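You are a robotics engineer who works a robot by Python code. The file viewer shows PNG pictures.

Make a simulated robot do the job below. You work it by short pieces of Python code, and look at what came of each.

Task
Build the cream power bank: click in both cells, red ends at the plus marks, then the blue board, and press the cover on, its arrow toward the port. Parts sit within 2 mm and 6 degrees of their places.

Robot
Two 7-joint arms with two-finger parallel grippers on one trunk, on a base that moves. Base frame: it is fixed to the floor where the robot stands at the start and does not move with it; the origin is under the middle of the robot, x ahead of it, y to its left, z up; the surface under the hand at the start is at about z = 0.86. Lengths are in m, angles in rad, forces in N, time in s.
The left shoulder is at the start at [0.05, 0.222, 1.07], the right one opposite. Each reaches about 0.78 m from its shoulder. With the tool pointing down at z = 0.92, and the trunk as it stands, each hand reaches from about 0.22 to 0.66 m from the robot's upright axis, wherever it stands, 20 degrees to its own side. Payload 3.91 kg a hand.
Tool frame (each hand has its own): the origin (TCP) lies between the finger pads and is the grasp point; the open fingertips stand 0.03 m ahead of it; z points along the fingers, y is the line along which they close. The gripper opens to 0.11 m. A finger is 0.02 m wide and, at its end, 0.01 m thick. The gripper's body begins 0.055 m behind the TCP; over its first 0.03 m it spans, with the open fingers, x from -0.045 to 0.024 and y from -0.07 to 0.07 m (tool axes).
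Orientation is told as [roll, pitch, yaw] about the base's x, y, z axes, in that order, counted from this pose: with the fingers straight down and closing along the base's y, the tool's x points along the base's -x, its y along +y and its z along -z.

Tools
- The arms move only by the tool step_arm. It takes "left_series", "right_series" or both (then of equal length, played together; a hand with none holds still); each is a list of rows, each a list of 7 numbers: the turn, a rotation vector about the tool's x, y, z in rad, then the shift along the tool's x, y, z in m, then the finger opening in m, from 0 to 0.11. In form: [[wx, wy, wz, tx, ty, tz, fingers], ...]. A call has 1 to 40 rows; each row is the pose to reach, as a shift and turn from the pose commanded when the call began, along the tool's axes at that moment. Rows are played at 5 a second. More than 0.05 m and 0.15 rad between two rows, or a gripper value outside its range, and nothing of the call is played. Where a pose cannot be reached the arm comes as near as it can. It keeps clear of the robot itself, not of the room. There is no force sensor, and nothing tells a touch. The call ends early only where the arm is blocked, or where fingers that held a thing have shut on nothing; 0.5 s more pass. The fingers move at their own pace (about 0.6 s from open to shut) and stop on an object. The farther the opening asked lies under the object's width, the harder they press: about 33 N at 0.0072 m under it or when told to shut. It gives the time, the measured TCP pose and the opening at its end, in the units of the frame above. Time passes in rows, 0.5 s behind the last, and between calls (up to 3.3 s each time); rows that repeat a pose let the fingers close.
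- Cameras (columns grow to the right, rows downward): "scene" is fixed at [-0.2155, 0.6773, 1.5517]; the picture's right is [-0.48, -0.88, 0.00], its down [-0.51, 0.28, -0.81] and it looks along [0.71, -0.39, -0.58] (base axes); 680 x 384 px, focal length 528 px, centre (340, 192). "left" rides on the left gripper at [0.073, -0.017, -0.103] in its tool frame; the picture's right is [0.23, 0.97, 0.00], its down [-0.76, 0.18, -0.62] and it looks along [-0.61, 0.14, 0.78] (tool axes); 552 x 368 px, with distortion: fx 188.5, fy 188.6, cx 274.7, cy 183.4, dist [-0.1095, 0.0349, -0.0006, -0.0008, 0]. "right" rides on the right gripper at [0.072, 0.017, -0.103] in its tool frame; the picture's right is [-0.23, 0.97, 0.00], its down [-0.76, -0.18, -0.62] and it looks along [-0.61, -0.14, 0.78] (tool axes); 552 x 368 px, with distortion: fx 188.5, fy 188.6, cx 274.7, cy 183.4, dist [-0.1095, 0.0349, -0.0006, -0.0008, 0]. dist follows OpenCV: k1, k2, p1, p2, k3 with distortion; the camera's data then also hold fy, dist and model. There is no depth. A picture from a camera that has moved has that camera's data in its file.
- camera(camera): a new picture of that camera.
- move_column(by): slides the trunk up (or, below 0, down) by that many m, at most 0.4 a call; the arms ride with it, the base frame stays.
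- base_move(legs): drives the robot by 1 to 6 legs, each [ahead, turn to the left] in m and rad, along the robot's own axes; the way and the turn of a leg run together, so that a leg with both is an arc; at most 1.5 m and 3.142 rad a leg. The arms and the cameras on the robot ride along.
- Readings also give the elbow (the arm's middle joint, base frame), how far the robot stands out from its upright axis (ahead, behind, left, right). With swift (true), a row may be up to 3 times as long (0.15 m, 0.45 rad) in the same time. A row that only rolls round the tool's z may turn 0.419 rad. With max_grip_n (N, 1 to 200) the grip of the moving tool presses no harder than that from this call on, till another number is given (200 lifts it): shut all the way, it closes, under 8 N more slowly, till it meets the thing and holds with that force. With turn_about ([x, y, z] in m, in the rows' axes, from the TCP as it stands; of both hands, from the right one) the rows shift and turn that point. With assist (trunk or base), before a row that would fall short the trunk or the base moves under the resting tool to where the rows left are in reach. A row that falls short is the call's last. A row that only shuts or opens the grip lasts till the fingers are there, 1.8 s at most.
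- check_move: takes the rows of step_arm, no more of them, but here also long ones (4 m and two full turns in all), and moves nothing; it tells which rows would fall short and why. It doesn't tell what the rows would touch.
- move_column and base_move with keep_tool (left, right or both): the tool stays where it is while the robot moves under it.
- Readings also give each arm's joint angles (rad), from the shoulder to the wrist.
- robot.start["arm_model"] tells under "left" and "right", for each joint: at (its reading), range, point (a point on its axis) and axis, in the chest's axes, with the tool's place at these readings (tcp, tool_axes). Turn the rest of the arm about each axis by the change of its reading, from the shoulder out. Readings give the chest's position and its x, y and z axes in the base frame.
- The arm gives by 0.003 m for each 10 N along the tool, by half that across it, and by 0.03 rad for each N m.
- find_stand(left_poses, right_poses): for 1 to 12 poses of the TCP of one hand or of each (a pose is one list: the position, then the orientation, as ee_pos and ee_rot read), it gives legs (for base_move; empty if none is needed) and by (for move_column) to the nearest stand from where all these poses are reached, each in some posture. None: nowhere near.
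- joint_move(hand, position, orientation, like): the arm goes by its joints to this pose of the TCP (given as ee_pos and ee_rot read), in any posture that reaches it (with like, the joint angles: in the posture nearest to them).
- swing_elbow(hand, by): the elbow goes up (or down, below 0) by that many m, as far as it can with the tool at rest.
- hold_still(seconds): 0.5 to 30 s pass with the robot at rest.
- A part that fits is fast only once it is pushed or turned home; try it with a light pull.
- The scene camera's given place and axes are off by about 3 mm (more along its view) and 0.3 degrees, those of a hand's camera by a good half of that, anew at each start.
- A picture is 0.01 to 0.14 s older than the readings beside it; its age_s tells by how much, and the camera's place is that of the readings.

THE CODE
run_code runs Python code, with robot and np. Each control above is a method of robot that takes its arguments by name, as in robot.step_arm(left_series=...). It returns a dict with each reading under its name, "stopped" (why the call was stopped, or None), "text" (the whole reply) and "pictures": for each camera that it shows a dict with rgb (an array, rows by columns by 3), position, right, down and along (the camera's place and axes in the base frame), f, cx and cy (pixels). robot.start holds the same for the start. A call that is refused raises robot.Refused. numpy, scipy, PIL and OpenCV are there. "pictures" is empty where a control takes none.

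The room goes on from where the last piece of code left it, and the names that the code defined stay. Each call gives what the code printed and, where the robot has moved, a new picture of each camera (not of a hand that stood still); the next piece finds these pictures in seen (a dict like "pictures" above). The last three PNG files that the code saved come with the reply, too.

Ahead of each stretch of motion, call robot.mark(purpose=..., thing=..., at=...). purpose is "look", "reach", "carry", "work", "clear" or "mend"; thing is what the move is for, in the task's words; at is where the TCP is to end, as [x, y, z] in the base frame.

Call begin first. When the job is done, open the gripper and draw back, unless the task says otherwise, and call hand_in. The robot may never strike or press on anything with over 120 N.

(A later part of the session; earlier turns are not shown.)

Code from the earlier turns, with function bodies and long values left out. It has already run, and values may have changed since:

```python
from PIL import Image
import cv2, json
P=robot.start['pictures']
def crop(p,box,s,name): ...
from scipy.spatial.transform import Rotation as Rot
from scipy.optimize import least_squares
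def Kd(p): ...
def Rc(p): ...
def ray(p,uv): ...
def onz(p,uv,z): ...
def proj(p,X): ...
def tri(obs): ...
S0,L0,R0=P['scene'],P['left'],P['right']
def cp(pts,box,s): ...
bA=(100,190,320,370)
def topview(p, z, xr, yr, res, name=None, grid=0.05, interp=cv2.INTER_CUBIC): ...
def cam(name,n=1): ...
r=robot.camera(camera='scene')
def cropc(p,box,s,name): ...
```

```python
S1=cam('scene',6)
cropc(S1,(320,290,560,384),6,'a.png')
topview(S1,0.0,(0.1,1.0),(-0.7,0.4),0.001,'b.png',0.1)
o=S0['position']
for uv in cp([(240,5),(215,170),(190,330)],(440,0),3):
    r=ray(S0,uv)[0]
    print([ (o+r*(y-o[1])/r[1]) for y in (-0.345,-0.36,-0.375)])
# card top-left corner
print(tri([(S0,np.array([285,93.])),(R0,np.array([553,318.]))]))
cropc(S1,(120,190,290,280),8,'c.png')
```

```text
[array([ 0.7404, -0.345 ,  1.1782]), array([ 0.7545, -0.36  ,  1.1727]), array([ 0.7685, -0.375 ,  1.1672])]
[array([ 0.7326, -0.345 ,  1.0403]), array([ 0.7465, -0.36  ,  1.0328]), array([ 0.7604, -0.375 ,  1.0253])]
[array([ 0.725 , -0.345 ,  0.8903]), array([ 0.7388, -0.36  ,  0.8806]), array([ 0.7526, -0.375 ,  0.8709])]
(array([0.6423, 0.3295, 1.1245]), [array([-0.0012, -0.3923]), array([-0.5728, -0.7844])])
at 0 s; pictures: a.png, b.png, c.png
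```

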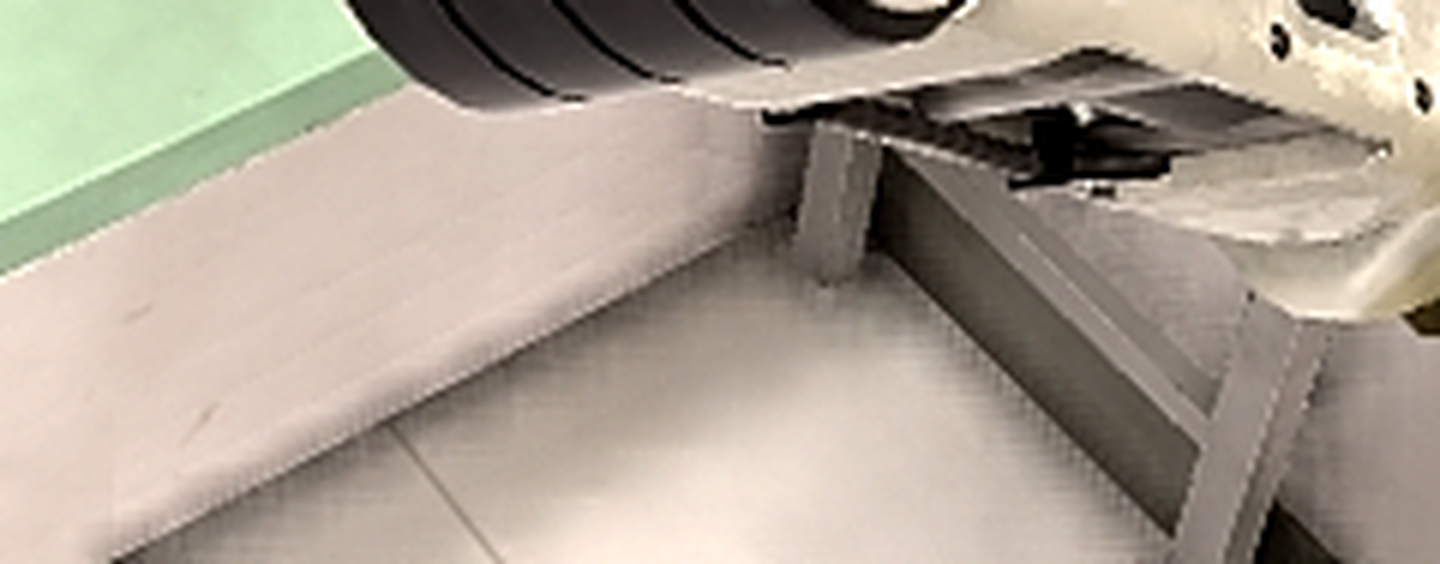

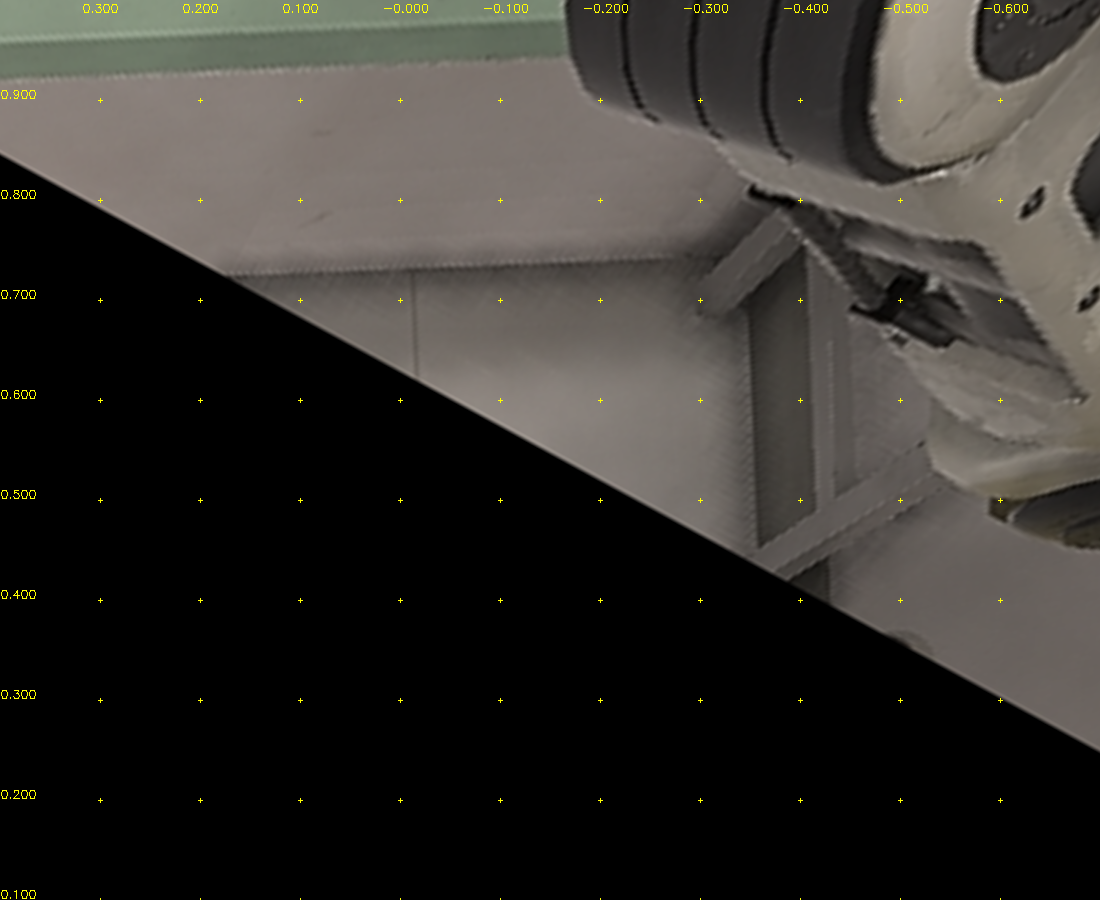

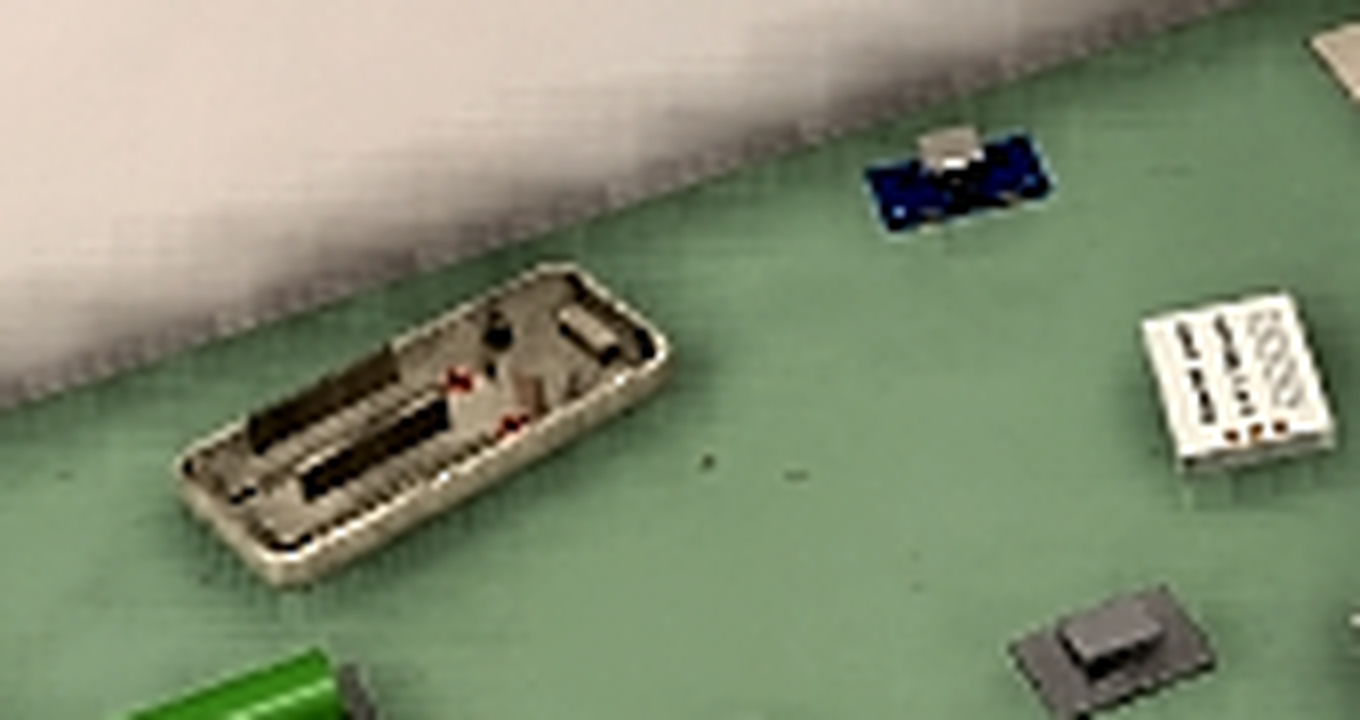

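```python
AM=robot.start['arm_model']
RD=np.diag([-1.,1,-1])
def Rrpy(rpy): return Rot.from_euler('xyz',rpy).as_matrix()@RD
def Rz(a): return Rot.from_euler('z',a).as_matrix()
def Ryaw(deg,lean=0): return Rz(np.radians(deg))@Rot.from_euler('y',-np.radians(lean)).as_matrix()@RD
def fk(h,q,cpos=np.zeros(3),cR=np.eye(3)):
    m=AM[h];R=np.eye(3);t=np.zeros(3);pts=[];axs=[]
    for i in range(7):
        p=np.array(m['point'][i]);a=np.array(m['axis'][i]);a=a/np.linalg.norm(a)
        pts.append(R@p+t);axs.append(R@a)
        Ri=Rot.from_rotvec(a*(q[i]-m['at'][i])).as_matrix()
        t=t+R@(p-Ri@p);R=R@Ri
    return cR@(R@np.array(m['tcp'])+t)+cpos, cR@R@np.array(m['tool_axes']).T, np.array(pts)@cR.T+cpos, np.array(axs)@cR.T
def ikstep(h,q,p,R,cpos,cR,it=40):
    lo,hi=np.array(AM[h]['range']).T;q=np.clip(np.array(q,float),lo,hi)
    for k in range(it):
        t,Rt,pts,axs=fk(h,q,cpos,cR)
        e=np.r_[p-t,0.3*Rot.from_matrix(R@Rt.T).as_rotvec()]
        if np.linalg.norm(e)<1e-5: break
        J=np.r_[np.cross(axs,t-pts).T,0.3*axs.T]
        for _ in range(3):
            dq=J.T@np.linalg.solve(J@J.T+1e-4*np.eye(6),e)
            bad=((q+dq>hi)&(q>=hi-1e-6))|((q+dq<lo)&(q<=lo+1e-6))
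            if not bad.any(): break
            J[:,bad]=0
        q=np.clip(q+dq,lo,hi)
    return q,np.linalg.norm(e),pts
def carddist(p):
    a=np.array([0.497+0.036*(0.33-p[1]),0.86]);b=np.array([0.642+0.036*(0.33-p[1]),1.125]);x=np.array([p[0],p[2]])
    s=np.clip((x-a)@(b-a)/((b-a)@(b-a)),0,1);d=np.linalg.norm(x-a-s*(b-a));dy=max(0,p[1]-0.33,-0.1-p[1]);return np.hypot(d,dy)
def simpath(h,q,base,zc,wps):
    cpos=np.array([base[0],base[1],zc]);cR=Rz(np.radians(base[2]))
    p0,R0_,_,_=fk(h,q,cpos,cR);y0=base[2];l0=0
    for nm,p,yw,ln in wps:
        p=np.array(p);mc=9;me=0
        for s in np.linspace(0,1,25)[1:]:
            q,e,pts=ikstep(h,q,p0+(p-p0)*s,Ryaw(y0+(yw-y0)*s,l0+(ln-l0)*s),cpos,cR);me=max(me,e)
            mc=min([mc]+[carddist(pts[3]+(pts[5]-pts[3])*u) for u in (0,.25,.5,.75,1)])
        print('%-8s'%nm,np.round(q,2),'err %.4f card %.3f'%(me,mc),'elbow',np.round(pts[3],3));p0=p;y0=yw;l0=ln
wps=[('cell2',(0.4965,0.666,0.9),0,0),('slotN',(0.618,0.6,0.905),17,0),('cell1',(0.541,0.666,0.9),-180,0),('slotF',(0.60,0.605,0.905),17,0),('board',(0.665,0.441,0.895),-6,8),('bslot',(0.605,0.553,0.905),-73,8),('via',(0.45,0.3,1.0),-100,0),('via2',(0.43,0.0,1.0),-140,0),('cover',(0.447,-0.254,0.893),-180,0),('via2',(0.43,0.0,1.0),-140,0),('via',(0.45,0.3,1.0),-100,0),('on',(0.595,0.585,0.905),-73,0)]
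for base,zc in [((0.12,0.38,25),1.07),((0.12,0.38,25),1.17),((0.12,0.42,20),1.17),((0.10,0.36,45),1.17)]:
    print(base,zc);simpath('right',AM['right']['at'],base,zc,wps)
poses=[list(p)+[0,0,float(np.radians(yw))] for nm,p,yw,ln in wps if nm in('cell2','slotN','cell1','board','bslot','cover','on')]
print(robot.find_stand(right_poses=poses)['text'])
```

```text
(0.12, 0.38, 25) 1.07
cell2    [ 1.56 -0.14 -1.48  1.08 -1.62  1.65 -1.49] err 0.0000 card 0.096 elbow [0.498 0.378 1.069]
slotN    [ 1.57  0.07 -1.48  0.96 -1.62  1.65 -2.11] err 0.0000 card 0.074 elbow [0.529 0.326 1.073]
cell1    [ 1.54 -0.16 -1.43  0.9  -1.68  1.67  1.48] err 0.0000 card 0.075 elbow [0.495 0.382 1.065]
slotF    [ 1.57  0.07 -1.48  1.02 -1.62  1.65 -2.05] err 0.0000 card 0.074 elbow [0.529 0.326 1.072]
board    [ 1.55  0.61 -1.5   1.52 -1.73  1.61 -1.7 ] err 0.0000 card 0.016 elbow [0.556 0.168 1.067]
bslot    [ 1.56  0.17 -1.47  1.19 -1.67  1.78 -0.43] err 0.0000 card 0.017 elbow [0.542 0.296 1.069]
via      [ 1.67  1.08 -1.12  2.41 -1.13  1.88  0.45] err 0.0000 card 0.051 elbow [0.506 0.034 1.094]
via2     [ 1.66  2.31 -1.11  2.25 -1.27  2.01 -0.27] err 0.0000 card 0.122 elbow [ 0.187 -0.089  1.063]
cover    [ 1.68  2.25 -1.52  1.29 -1.68  1.69 -0.52] err 0.0000 card 0.199 elbow [ 0.209 -0.094  1.052]
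via2     [ 1.66  2.31 -1.11  2.25 -1.27  2.01 -0.27] err 0.0000 card 0.199 elbow [ 0.187 -0.089  1.063]
via      [ 1.57  1.06 -1.01  2.41 -1.14  1.93  0.47] err 0.0000 card 0.103 elbow [0.511 0.04  1.08 ]
on       [ 1.5   0.14 -1.35  1.16 -1.72  1.73 -0.43] err 0.0000 card 0.043 elbow [0.538 0.305 1.052]
(0.12, 0.38, 25) 1.17
cell2    [ 1.38 -0.15 -1.58  1.03 -1.74  1.49 -1.52] err 0.0000 card 0.123 elbow [0.492 0.378 1.116]
slotN    [ 1.42  0.05 -1.56  0.92 -1.7   1.48 -2.13] err 0.0000 card 0.101 elbow [0.524 0.328 1.124]
cell1    [ 1.34 -0.17 -1.45  0.84 -1.85  1.54  1.44] err 0.0000 card 0.103 elbow [0.485 0.383 1.106]
slotF    [ 1.42  0.05 -1.57  0.99 -1.7   1.48 -2.06] err 0.0000 card 0.103 elbow [0.525 0.328 1.124]
board    [ 1.41  0.59 -1.61  1.48 -1.84  1.41 -1.68] err 0.0000 card 0.032 elbow [0.553 0.172 1.127]
bslot    [ 1.38  0.16 -1.53  1.15 -1.8   1.63 -0.44] err 0.0000 card 0.032 elbow [0.536 0.297 1.116]
via      [ 1.4   1.15 -1.3   2.51 -1.51  1.7   0.4 ] err 0.0023 card 0.071 elbow [0.495 0.018 1.152]
via2     [ 1.81  2.43 -1.56  2.35 -1.58  1.82 -0.35] err 0.0291 card 0.163 elbow [ 0.161 -0.077  1.119]
cover    [ 1.93  2.27 -1.83  1.25 -1.8   1.52 -0.55] err 0.0000 card 0.199 elbow [ 0.212 -0.087  1.102]
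via2     [ 1.81  2.43 -1.56  2.35 -1.58  1.82 -0.35] err 0.0000 card 0.199 elbow [ 0.161 -0.077  1.119]
via      [ 1.76  1.17 -1.68  2.51 -1.47  1.55  0.38] err 0.0291 card 0.174 elbow [0.492 0.015 1.194]
on       [ 1.5   0.13 -1.72  1.13 -1.57  1.39 -0.43] err 0.0000 card 0.084 elbow [0.537 0.307 1.145]
(0.12, 0.42, 20) 1.17
cell2    [ 1.38 -0.12 -1.59  1.16 -1.75  1.5  -1.51] err 0.0000 card 0.125 elbow [0.495 0.378 1.114]
slotN    [ 1.41  0.06 -1.57  1.   -1.7   1.48 -2.15] err 0.0000 card 0.104 elbow [0.519 0.33  1.124]
cell1    [ 1.32 -0.14 -1.45  0.98 -1.87  1.56  1.45] err 0.0000 card 0.106 elbow [0.488 0.382 1.099]
slotF    [ 1.42  0.07 -1.58  1.07 -1.7   1.48 -2.08] err 0.0000 card 0.107 elbow [0.52  0.329 1.124]
board    [ 1.41  0.58 -1.62  1.48 -1.83  1.4  -1.75] err 0.0000 card 0.040 elbow [0.534 0.178 1.127]
bslot    [ 1.38  0.17 -1.54  1.21 -1.81  1.63 -0.47] err 0.0000 card 0.040 elbow [0.528 0.299 1.115]
via      [ 1.4   1.22 -1.29  2.51 -1.51  1.69  0.24] err 0.0000 card 0.079 elbow [0.449 0.013 1.155]
via2     [ 1.69  2.31 -1.54  2.22 -1.56  1.71 -0.44] err 0.0138 card 0.193 elbow [ 0.149 -0.054  1.149]
cover    [ 1.84  2.04 -1.94  1.02 -1.61  1.4  -0.65] err 0.0000 card 0.199 elbow [ 0.232 -0.067  1.131]
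via2     [ 1.68  2.31 -1.54  2.22 -1.56  1.71 -0.44] err 0.0000 card 0.199 elbow [ 0.149 -0.054  1.15 ]
via      [ 1.74  1.23 -1.65  2.51 -1.48  1.57  0.23] err 0.0138 card 0.193 elbow [0.447 0.011 1.188]
on       [ 1.49  0.14 -1.71  1.19 -1.59  1.4  -0.46] err 0.0000 card 0.091 elbow [0.529 0.308 1.144]
(0.1, 0.36, 45) 1.17
cell2    [ 1.35  0.33 -1.51  1.36 -1.77  1.52 -1.33] err 0.0000 card 0.091 elbow [0.546 0.382 1.109]
slotN    [ 1.37  0.58 -1.5   1.29 -1.72  1.49 -1.94] err 0.0000 card 0.056 elbow [0.576 0.315 1.121]
cell1    [ 1.27  0.33 -1.33  1.23 -1.89  1.6   1.64] err 0.0000 card 0.056 elbow [0.543 0.377 1.088]
slotF    [ 1.38  0.57 -1.51  1.34 -1.72  1.49 -1.88] err 0.0000 card 0.057 elbow [0.576 0.318 1.121]
board    [ 1.32  1.09 -1.53  1.72 -1.86  1.41 -1.58] err 0.0000 card 0.021 elbow [0.579 0.165 1.132]
bslot    [ 1.33  0.66 -1.46  1.46 -1.8   1.65 -0.29] err 0.0000 card 0.022 elbow [0.58  0.291 1.113]
via      [ 1.68  1.62 -1.56  2.51 -1.41  1.66  0.29] err 0.0413 card 0.045 elbow [0.506 0.03  1.171]
via2     [ 1.81  2.57 -1.46  2.16 -1.6   2.01 -0.33] err 0.0791 card 0.152 elbow [ 0.255 -0.052  1.115]
cover    [ 2.41  2.51 -1.1   1.08 -2.72  1.91 -1.05] err 0.0868 card 0.132 elbow [ 0.315 -0.009  1.005]
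via2     [ 1.81  2.57 -1.46  2.16 -1.6   2.01 -0.33] err 0.0868 card 0.132 elbow [ 0.255 -0.052  1.115]
via      [-0.06  2.57 -0.27  2.51 -0.9   0.7  -0.15] err 0.0749 card 0.152 elbow [0.434 0.144 1.415]
on       [-1.15  2.57  0.74  1.61 -1.19  0.94 -0.31] err 0.0357 card 0.123 elbow [0.569 0.302 1.261]
legs: [[0.0, 1.107], [0.3354, 0.0], [0.0, -0.059]]
by: -0.1
at 0 s; pictures: scene
```

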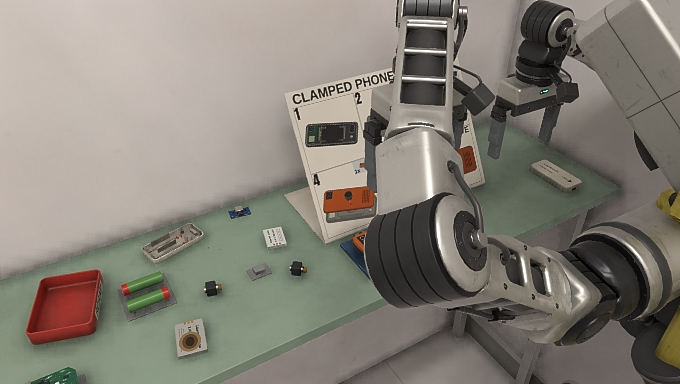

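```python
print(tri([(R0,np.array([226,30.])),(L0,np.array([158,16.]))]),tri([(R0,np.array([297,10.])),(L0,np.array([228,35.]))]))
robot.mark(purpose='reach',thing='first cell',at=[0.4965,0.666,0.96])
st=robot.base_move(legs=[[0.06,1.45],[0.322,0.0],[0.056,-1.066]])
print(st['text'])
```

```text
(array([ 0.2018, -0.1125,  0.4644]), [array([-0.3339, -0.4988]), array([0.2594, 0.6109])]) (array([0.2039, 0.1199, 0.4258]), [array([0.1253, 0.2967]), array([-0.0535, -0.2721])])
time_s: 8.6
left_ee_pos: [0.2339, 0.7856, 1.1853]
left_ee_rot: [0.001, 0.0, 0.388]
left_finger_gap: 0.1094
left_joint angles: [0.14, 2.199, 0.597, 1.873, -0.679, 1.946, -2.501]
left_elbow: [-0.0215, 0.8383, 1.2534]
right_ee_pos: [0.4239, 0.5418, 1.1016]
right_ee_rot: [-0.001, 0.0, 0.389]
right_finger_gap: 0.1101
right_joint angles: [1.857, 0.138, -1.138, 1.611, -1.236, 2.009, -1.529]
right_elbow: [0.5128, 0.3012, 1.164]
trunk travel left (down, up): [-0.312, 0.17]
robot x, y, heading: [0.1119, 0.3999, 0.39]
stands out: [0.4, 0.293, 0.531, 0.307]
chest position: [0.1125, 0.4004, 1.0704]
chest axes: [[0.9259, 0.3777, -0.0002], [-0.3777, 0.9259, 0.0001], [0.0002, 0.0, 1.0]]
at 9 s; pictures: scene, right, left
```

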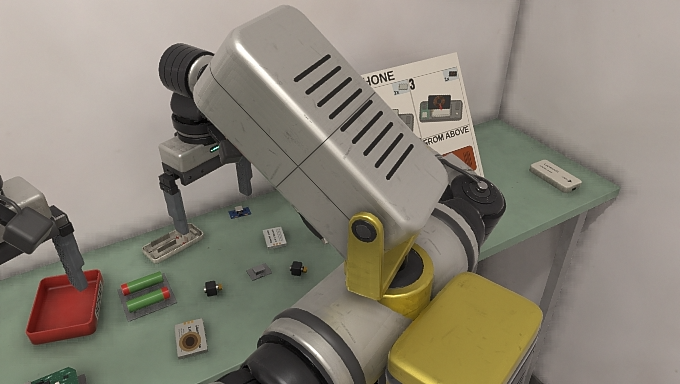

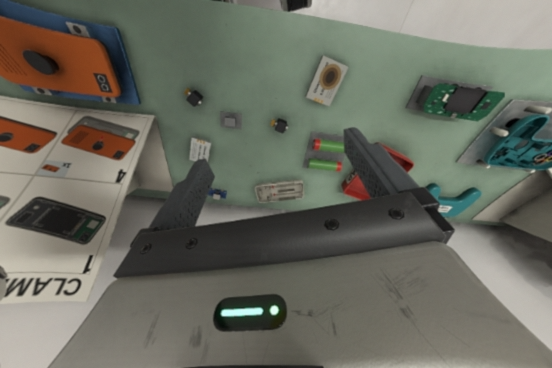

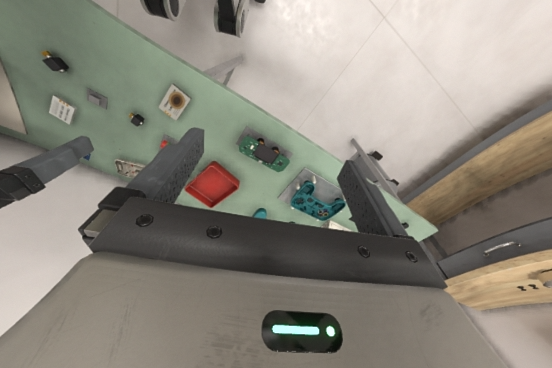

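```python
R1=cam('right',6);S2=cam('scene',6);L1=cam('left',4)
crop(R1,(195,110,365,220),8,'a.png')
a=topview(R1,0.87,(0.45,0.72),(0.40,0.74),0.0005,None,0.05);b=topview(S1,0.87,(0.45,0.72),(0.40,0.74),0.0005,None,0.05)
Image.fromarray(np.hstack([a,b])).save('b.png')
crop(L1,(180,110,450,250),5,'c.png')
```

```text
at 9 s; pictures: a.png, b.png, c.png
```

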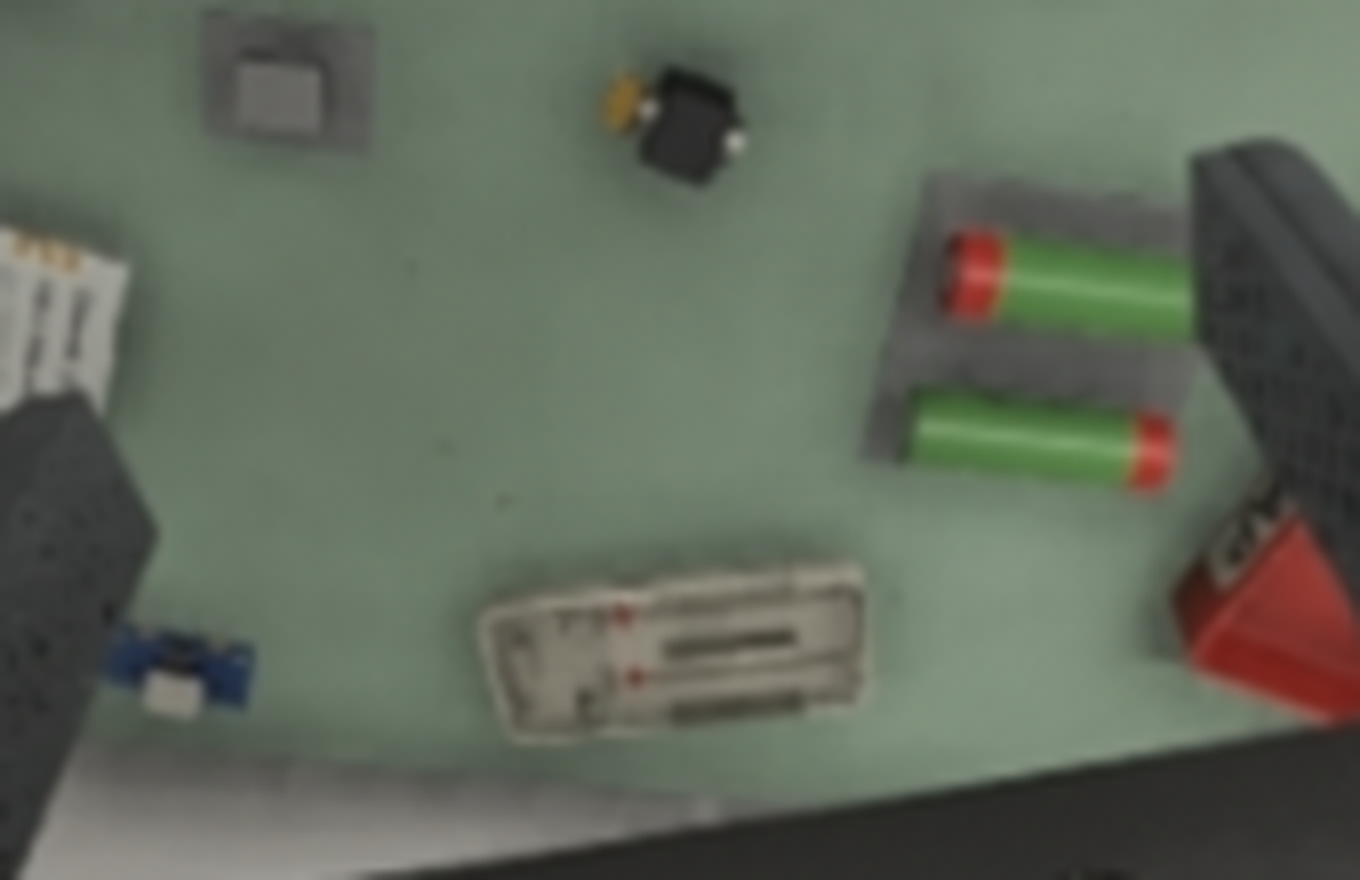

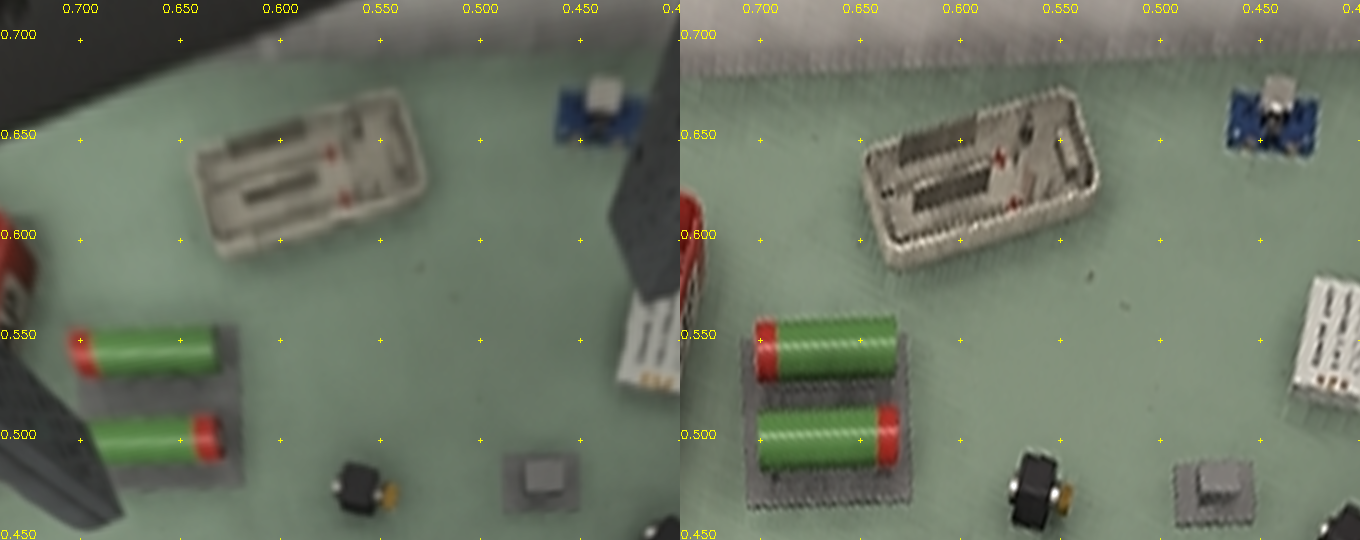

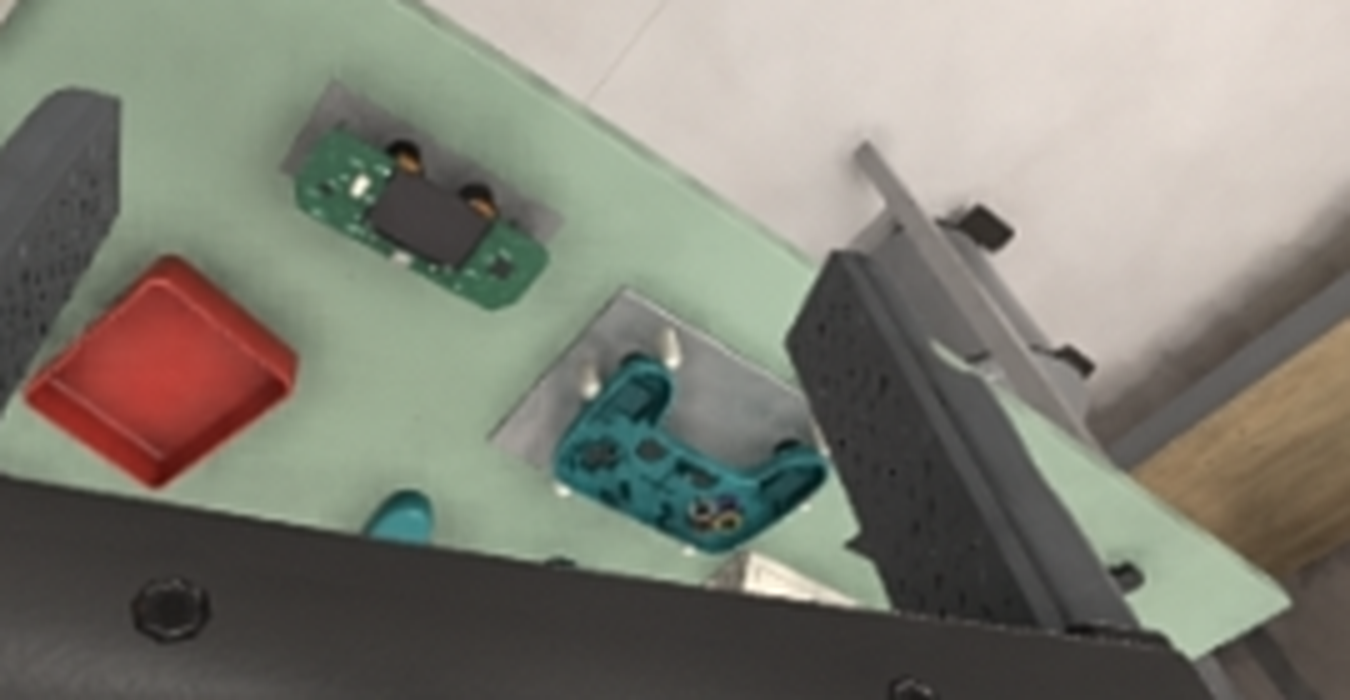

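```python
def chest(s): return np.array(s['chest position']),np.array(s['chest axes']).T
def swivel_set(q,p,R,cpos,cR,zel):
    q,e,pts=ikstep('right',q,p,R,cpos,cR,100)
    for k in range(300):
        t,Rt,pts,axs=fk('right',q,cpos,cR)
        if abs(pts[3][2]-zel)<0.003: break
        J=np.r_[np.cross(axs,t-pts).T,axs.T];n=np.linalg.svd(J)[2][-1]
        dz=fk('right',q+1e-3*n,cpos,cR)[2][3][2]-pts[3][2]
        q,e,pts=ikstep('right',q+0.02*n*np.sign(dz)*np.sign(zel-pts[3][2]),p,R,cpos,cR)
    return q,pts
cpos,cR=chest(st);q0=np.array(st['right_joint angles'])
print(fk('right',q0,cpos,cR)[0])
q=q0.copy()
for s in np.linspace(0,1,10): q,e,_=ikstep('right',q,np.array(st['right_ee_pos'])*(1-s)+s*np.array([0.494,0.666,0.96]),Ryaw(22*(1-s)),cpos,cR)
q1,pts=swivel_set(q,np.array([0.494,0.666,0.96]),Ryaw(0),cpos,cR,1.215);print(q1,pts[3])
for s in np.linspace(0,1,6):
    t,Rt,pts,_=fk('right',q0+(q1-q0)*s,cpos,cR);print(t,Rt[:,2],pts[3])
def simpath2(q,s_,wps,y0,l0=0):
    cpos,cR=chest(s_);p0=fk('right',q,cpos,cR)[0]
    for nm,p,yw,ln in wps:
        p=np.array(p);mc=9;me=0
        for s in np.linspace(0,1,25)[1:]:
            q,e,pts=ikstep('right',q,p0+(p-p0)*s,Ryaw(y0+(yw-y0)*s,l0+(ln-l0)*s),cpos,cR);me=max(me,e)
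            mc=min([mc]+[carddist(pts[3]+(pts[5]-pts[3])*u) for u in (0,.25,.5,.75,1)])
        print('%-8s'%nm,np.round(q,2),'err %.4f card %.3f'%(me,mc),'elbow',np.round(pts[3],3));p0=p;y0=yw;l0=ln
simpath2(q1,st,wps,0)
b1=(195,110)
print(tri([(S1,cp([(388,618)],bA,6)[0]),(R1,cp([(978,276)],b1,8)[0])]))
print(tri([(S1,cp([(150,596)],bA,6)[0]),(R1,cp([(1152,453)],b1,8)[0])]))
print(tri([(S1,cp([(463,287)],bA,6)[0]),(R1,cp([(636,678)],b1,8)[0])]))
print(tri([(S1,cp([(651,346)],bA,6)[0]),(R1,cp([(503,500)],b1,8)[0])]))
print(Ryaw(0,10))
```

```text
[0.4233 0.5417 1.1009]
[ 2.1317 -0.2503 -2.1627  1.0743 -0.7114  1.3014 -1.7272] [0.4372 0.3898 1.212 ]
[0.4233 0.5417 1.1009] [-0.0013  0.0015 -1.    ] [0.5133 0.2991 1.1623]
[0.4104 0.5739 1.0651] [-0.081  -0.0722 -0.9941] [0.501  0.3205 1.1743]
[0.409  0.6014 1.0291] [-0.1307 -0.1107 -0.9852] [0.487  0.3403 1.1854]
[0.4221 0.6255 0.9963] [-0.1407 -0.1083 -0.9841] [0.4715 0.3584 1.1954]
[0.4508 0.6468 0.9712] [-0.0999 -0.0684 -0.9926] [0.4548 0.3749 1.2042]
[0.494 0.666 0.96 ] [ 0. -0. -1.] [0.4372 0.3898 1.212 ]
cell2    [ 2.03 -0.27 -2.23  1.11 -0.76  1.18 -1.71] err 0.0000 card 0.210 elbow [0.446 0.398 1.186]
slotN    [ 1.93 -0.06 -2.24  0.95 -0.85  1.29 -2.28] err 0.0000 card 0.139 elbow [0.491 0.35  1.163]
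cell1    [ 2.08 -0.39 -2.57  0.92 -0.36  1.16  1.15] err 0.0000 card 0.143 elbow [0.423 0.421 1.187]
slotF    [ 1.9  -0.02 -2.1   1.02 -1.    1.32 -2.18] err 0.0000 card 0.133 elbow [0.498 0.342 1.155]
board    [ 2.08  0.42 -2.33  1.49 -1.16  1.1  -1.82] err 0.0000 card 0.059 elbow [0.514 0.208 1.193]
bslot    [ 2.06 -0.02 -2.36  1.18 -0.84  1.26 -0.64] err 0.0000 card 0.065 elbow [0.485 0.333 1.196]
via      [ 2.94  0.88 -2.57  2.38 -0.89  1.28 -0.02] err 0.0000 card 0.144 elbow [0.379 0.029 1.261]
via2     [ 2.97  1.62 -2.57  2.05 -1.41  2.01  0.18] err 0.1757 card 0.104 elbow [ 0.37  -0.056  1.064]
cover    [ 1.63  2.12 -1.53  1.17 -1.63  1.64 -0.56] err 0.1926 card 0.031 elbow [ 0.215 -0.083  1.063]
via2     [ 1.62  2.23 -1.13  2.17 -1.31  1.98 -0.32] err 0.0000 card 0.199 elbow [ 0.179 -0.078  1.071]
via      [ 1.58  1.09 -1.04  2.38 -1.16  1.93  0.36] err 0.0000 card 0.130 elbow [0.481 0.034 1.082]
on       [ 1.51  0.13 -1.37  1.15 -1.71  1.72 -0.47] err 0.0000 card 0.057 elbow [0.525 0.308 1.055]
(array([0.5009, 0.6376, 0.8709]), [array([0.3252, 0.1247]), array([0.2021, 0.2281])])
(array([0.5416, 0.6973, 0.8728]), [array([0.0499, 0.0328]), array([0.0254, 0.0414])])
(array([0.6578, 0.5779, 0.855 ]), [array([0.4465, 0.243 ]), array([0.2379, 0.3286])])
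(array([0.5953, 0.5311, 0.8578]), [array([0.7416, 0.1215]), array([0.5219, 0.3837])])
[[-0.9848  0.      0.1736]
 [ 0.      1.      0.    ]
 [-0.1736  0.     -0.9848]]
at 9 s; pictures: none, as the robot has not moved
```

```python
robot.mark(purpose='reach',thing='first cell',at=[0.4965,0.666,0.903])
st=robot.joint_move(hand='right',position=[0.497,0.666,0.96],orientation=[0,0,0],like=[float(x) for x in q1])
print(st['text'])
cmd={'p':np.array([0.497,0.666,0.96]),'R':Ryaw(0),'g':0.11}
R2=cam('right',6)
crop(R2,(120,110,420,250),5,'a.png')
```

```text
time_s: 10.8
left_ee_pos: [0.2339, 0.7855, 1.1853]
left_ee_rot: [0.001, 0.0, 0.388]
left_finger_gap: 0.1094
left_joint angles: [0.14, 2.199, 0.597, 1.873, -0.679, 1.946, -2.501]
left_elbow: [-0.0215, 0.8383, 1.2534]
right_ee_pos: [0.4967, 0.6654, 0.9594]
right_ee_rot: [-0.001, 0.001, 0.004]
right_finger_gap: 0.1101
right_joint angles: [2.1, -0.232, -2.115, 1.066, -0.775, 1.326, -1.712]
right_elbow: [0.4472, 0.3878, 1.2053]
trunk travel left (down, up): [-0.312, 0.17]
robot x, y, heading: [0.1119, 0.3999, 0.39]
stands out: [0.504, 0.293, 0.531, 0.293]
chest position: [0.1124, 0.4004, 1.0703]
chest axes: [[0.926, 0.3774, 0.0], [-0.3774, 0.926, 0.0001], [0.0, -0.0001, 1.0]]
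at 11 s; pictures: scene, right, a.png
```

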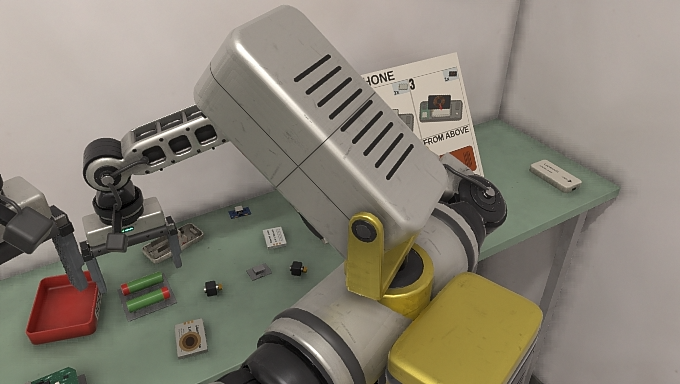

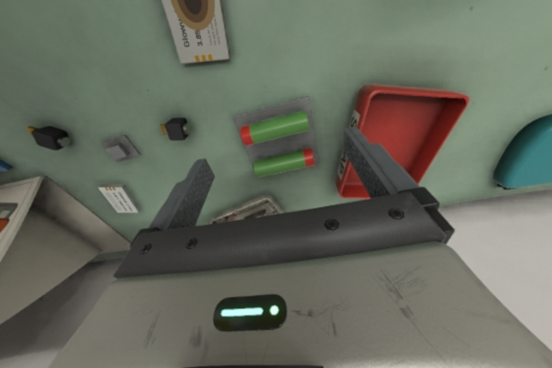

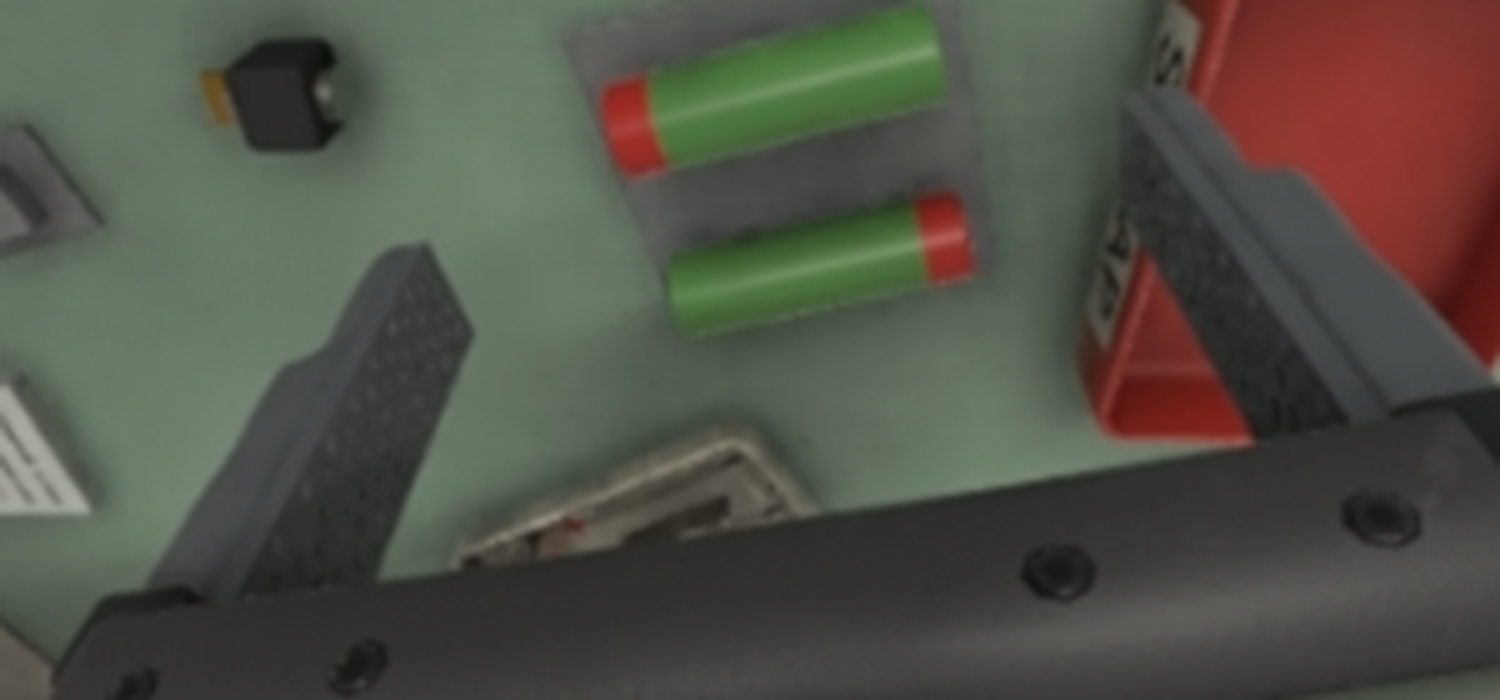

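```python
def tool(s): return np.array(s['right_ee_pos']),Rrpy(s['right_ee_rot'])
pt,Rt=tool(st)
print(st['right_ee_pos'],st['right_ee_rot'],R2['position'],R2['right'])
Mt=Rt.T@(R2['position']-pt);MR=Rt.T@Rc(R2);print(Mt,MR)
p0_,R0_=tool(robot.start);print(R0_.T@(R0['position']-p0_),R0_.T@Rc(R0))
Mt=(Mt+R0_.T@(R0['position']-p0_))/2;MR=Rot.from_matrix([MR,R0_.T@Rc(R0)]).mean().as_matrix()
def toolof(p):
    if 'tool' in p: return p['tool']
    R=Rc(p)@MR.T;return p['position']-R@Mt,R
def overlay(p,box,s,lines=(),name=None,pts=(),gain=True):
    a=p['rgb'][box[1]:box[3],box[0]:box[2]].astype(float)
    if gain: lo,hi=np.percentile(a,[0.5,99.8]); a=np.clip((a-lo)/(hi-lo),0,1)*255
    im=np.array(Image.fromarray(a.astype('u1')).resize(((box[2]-box[0])*s,(box[3]-box[1])*s),Image.LANCZOS))
    for L in lines:
        L=np.array(L,float);D=np.vstack([np.linspace(L[i],L[i+1],8) for i in range(len(L)-1)])
        uv=(proj(p,D)-box[:2]+0.5)*s-0.5
        cv2.polylines(im,[np.round(uv*16).astype(np.int32)],False,(255,255,0),1,cv2.LINE_AA,4)
    for X in pts:
        uv=(proj(p,X)[0]-box[:2]+0.5)*s-0.5;cv2.drawMarker(im,tuple(int(round(v)) for v in uv),(0,255,255),cv2.MARKER_CROSS,9,1)
    if name: Image.fromarray(im).save(name)
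    return im
def fingers(p,g):
    t,R=toolof(p)
    return [np.array([[0.01,s*g/2,-0.03],[0.01,s*g/2,0.03],[-0.01,s*g/2,0.03],[-0.01,s*g/2,-0.03]])@R.T+t for s in(-1,1)]
def cyl(p,c,u,r=0.0092,L=0.065):
    c=np.array(c);u=np.array(u,float);u/=np.linalg.norm(u);v=p['position']-c;v-=u*(v@u);d=np.linalg.norm(v);v/=d;w=np.cross(u,v);a=np.arccos(r/d)
    th=np.linspace(-a,a,15);arc=r*(np.outer(np.cos(th),v)+np.outer(np.sin(th),w))
    return [np.vstack([c+u*L/2+arc,c-u*L/2+arc[::-1],c+u*L/2+arc[:1]])]
overlay(R2,(170,100,390,220),7,fingers(R2,0.11)+cyl(R2,(0.4965,0.666,0.874),(0,1,0))+cyl(R2,(0.5412,0.666,0.874),(0,1,0)),'a.png')
overlay(R1,(295,125,365,185),12,cyl(R1,(0.4965,0.666,0.874),(0,1,0))+cyl(R1,(0.5412,0.666,0.874),(0,1,0)),'b.png')
overlay(S1,(110,260,190,330),12,cyl(S1,(0.4965,0.666,0.874),(0,1,0))+cyl(S1,(0.5412,0.666,0.874),(0,1,0)),'c.png');
```

```text
[0.4967, 0.6654, 0.9594] [-0.001, 0.001, 0.004] [0.424  0.6837 1.0637] [ 0.2247  0.9744 -0.0013]
[ 0.0727  0.0185 -0.1042] [[-0.2286 -0.7606 -0.6076]
 [ 0.9735 -0.1786 -0.1428]
 [ 0.0001 -0.6241  0.7813]]
[ 0.071   0.0167 -0.1027] [[-0.228  -0.7603 -0.6082]
 [ 0.9737 -0.1789 -0.1414]
 [-0.0013 -0.6244  0.7811]]
at 11 s; pictures: a.png, b.png, c.png
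```

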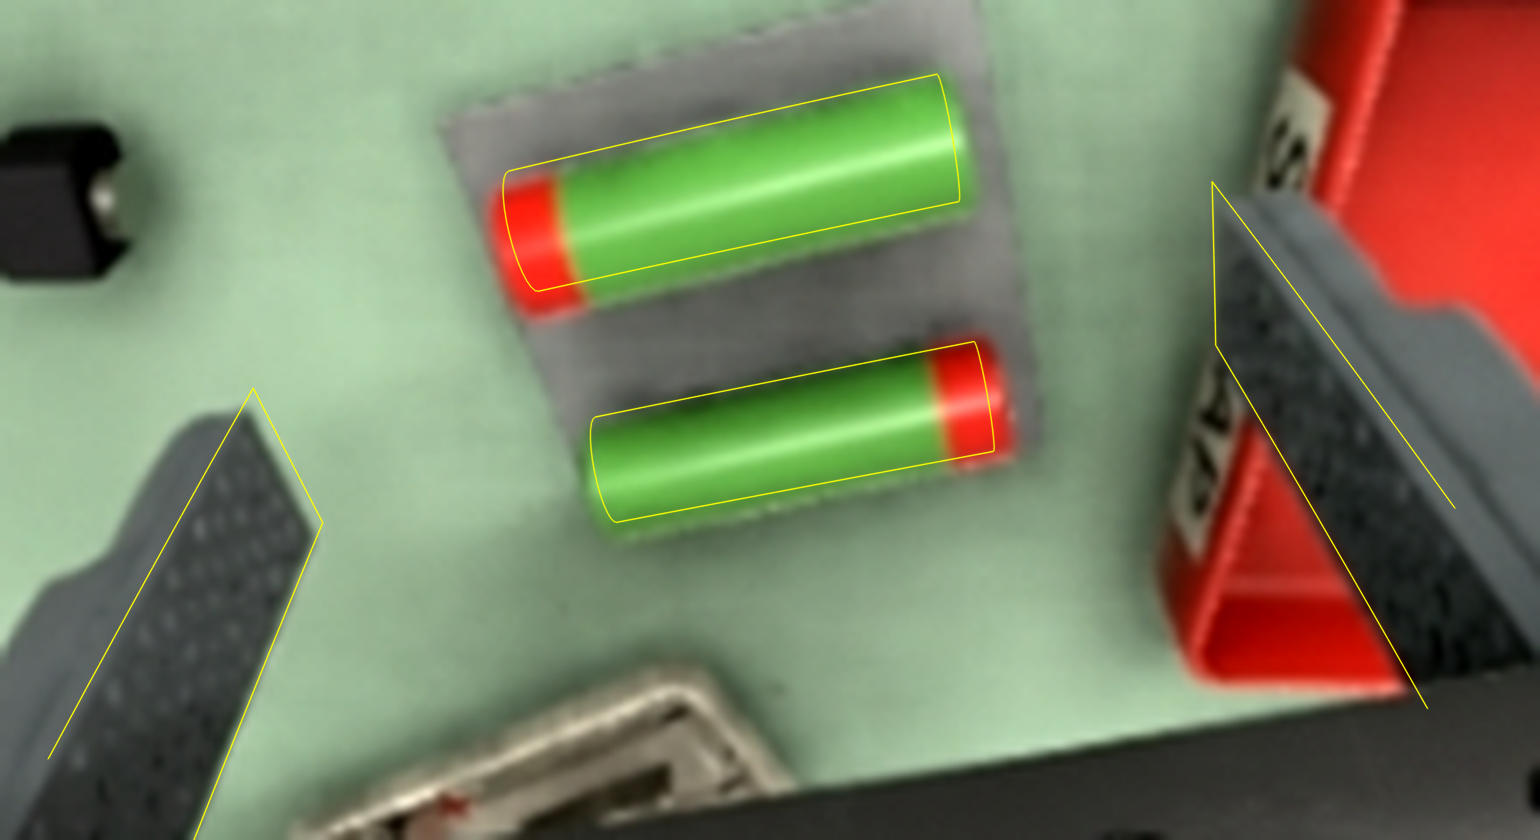

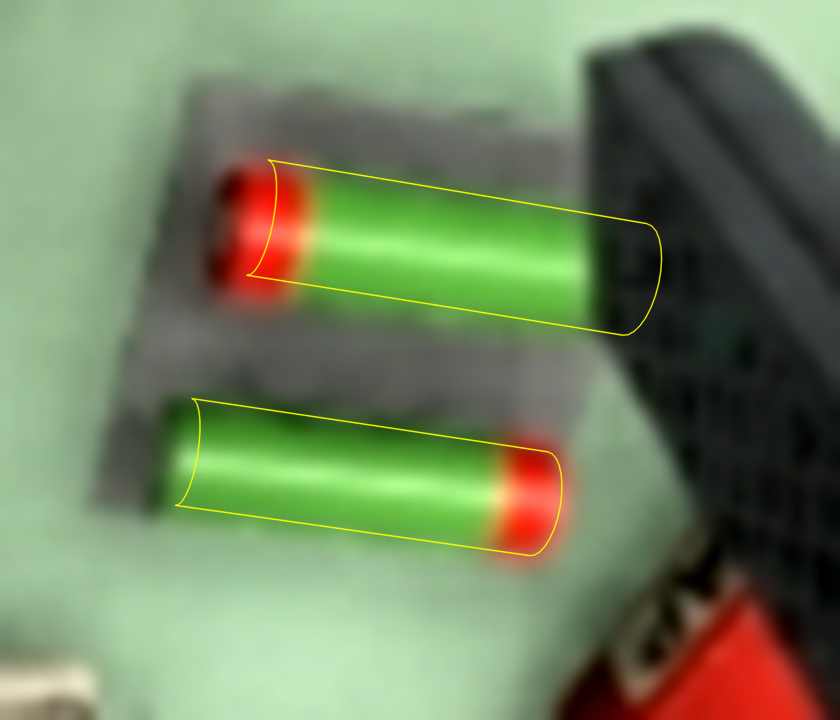

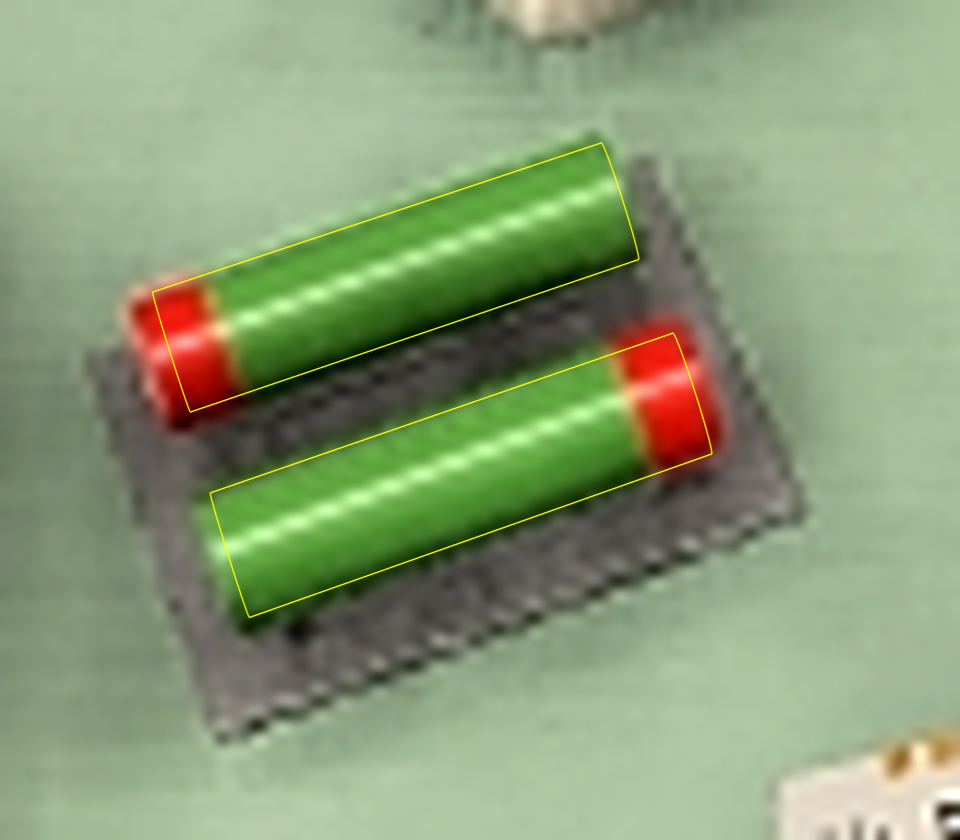

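```python
from scipy.ndimage import map_coordinates, gaussian_filter1d
def samp(p,uv):
    a=p['rgb'].astype(float);return np.stack([map_coordinates(a[...,c],[uv[...,1],uv[...,0]],order=3,mode='nearest') for c in range(3)],-1)
def findedges(p,X,T,w=2.5,W=None,pol=0):
    uv=proj(p,X);t=proj(p,X+T*1e-4)-uv;t/=np.linalg.norm(t,axis=1)[:,None];n=np.c_[-t[:,1],t[:,0]]
    s=np.arange(-w,w+.01,0.1);G=samp(p,uv[:,None]+n[:,None]*s[None,:,None])
    if W is not None: G=G@np.array(W,float).T
    D=gaussian_filter1d(G,4,axis=1,order=1,mode='nearest');m=np.linalg.norm(D,axis=2) if pol==0 else pol*D.mean(2)
    k=m.argmax(1);return uv+n*s[k][:,None],n,m.max(1)
def cylpts(p,c,yaw,r,L,ends=(1,-1),sides=(1,-1),pitch=0,span=(-.45,.45)):
    u=np.array([-np.sin(yaw),np.cos(yaw),pitch]);c=np.array(c);v=p['position']-c;v=v-u*(v@u);d=np.linalg.norm(v);v/=d;w=np.cross(u,v);a=np.arccos(r/d)
    X=[];T=[]
    for sg in sides:
        for s in np.linspace(*span,16): X.append(c+u*L*s+r*(np.cos(a)*v+sg*np.sin(a)*w));T.append(u)
    for sg in ends:
        for th in np.linspace(-.7,.7,8): X.append(c+sg*u*L/2+r*(np.cos(th)*v+np.sin(th)*w));T.append(-np.sin(th)*v+np.cos(th)*w)
    return np.array(X),np.array(T)
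def fit(model,x0,w=(3,2,1.5),W=None,prior=None):
    # model(x)-> list of (pic,X,T)
    x=np.array(x0,float)
    for ww in w:
        E=[findedges(m[0],m[1],m[2],ww,W,m[3] if len(m)>3 else 0) for m in model(x)]
        def res(x):
            r=[((proj(m[0],m[1])-e[0])*e[1]).sum(1) for m,e in zip(model(x),E)]
            if prior: r.append(prior(x))
            return np.concatenate(r)
        o=least_squares(res,x,loss='soft_l1',f_scale=0.4,x_scale='jac',diff_step=None);x=o.x
    return x,np.median(np.abs(o.fun))
for c0 in [(0.498,0.666,0.874),(0.543,0.667,0.874)]:
    print('R2 only',fit(lambda x:[(R2,*cylpts(R2,x[:3],x[3],x[4],0.07))],[*c0,0,0.0105]))
    print('S only',fit(lambda x:[(S1,*cylpts(S1,[x[0],x[1],0.874],x[2],x[3],x[4]))],[*c0[:2],0,0.0105,0.07]))
    print('all',fit(lambda x:[(R2,*cylpts(R2,x[:3],x[3],x[4],x[5])),(S1,*cylpts(S1,x[:3],x[3],x[4],x[5])),(R1,*cylpts(R1,x[:3],x[3],x[4],x[5],ends=(),span=(-.45,.3)))],[*c0,0,0.0105,0.07]))
a=topview(R2,0.86,(0.33,0.63),(0.38,0.74),0.0005,None,0.05);b=topview(R1,0.86,(0.33,0.63),(0.38,0.74),0.0005,None,0.05)
Image.fromarray(np.hstack([a,b])).save('a.png')
a=overlay(R2,(170,145,230,205),12,fingers(R2,0.11));b=overlay(R1,(330,115,390,175),12,fingers(R1,0.11))
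Image.fromarray(np.hstack([a,b])).save('b.png')
```

```text
R2 only (array([0.5   , 0.6655, 0.8719, 0.0374, 0.0106]), np.float64(0.17207377325850576))
S only (array([0.4959, 0.6664, 0.0533, 0.0101, 0.0688]), np.float64(0.14869030298134134))
all (array([0.5006, 0.6655, 0.8697, 0.0388, 0.0104, 0.0705]), np.float64(0.33230638289573955))
R2 only (array([0.5445, 0.6663, 0.8717, 0.0439, 0.0108]), np.float64(0.2861938152404322))
S only (array([0.5405, 0.6674, 0.0395, 0.0101, 0.0687]), np.float64(0.08461430805697723))
all (array([0.5451, 0.6666, 0.8701, 0.0476, 0.0102, 0.0701]), np.float64(0.3364103410898779))
at 11 s; pictures: a.png, b.png
```

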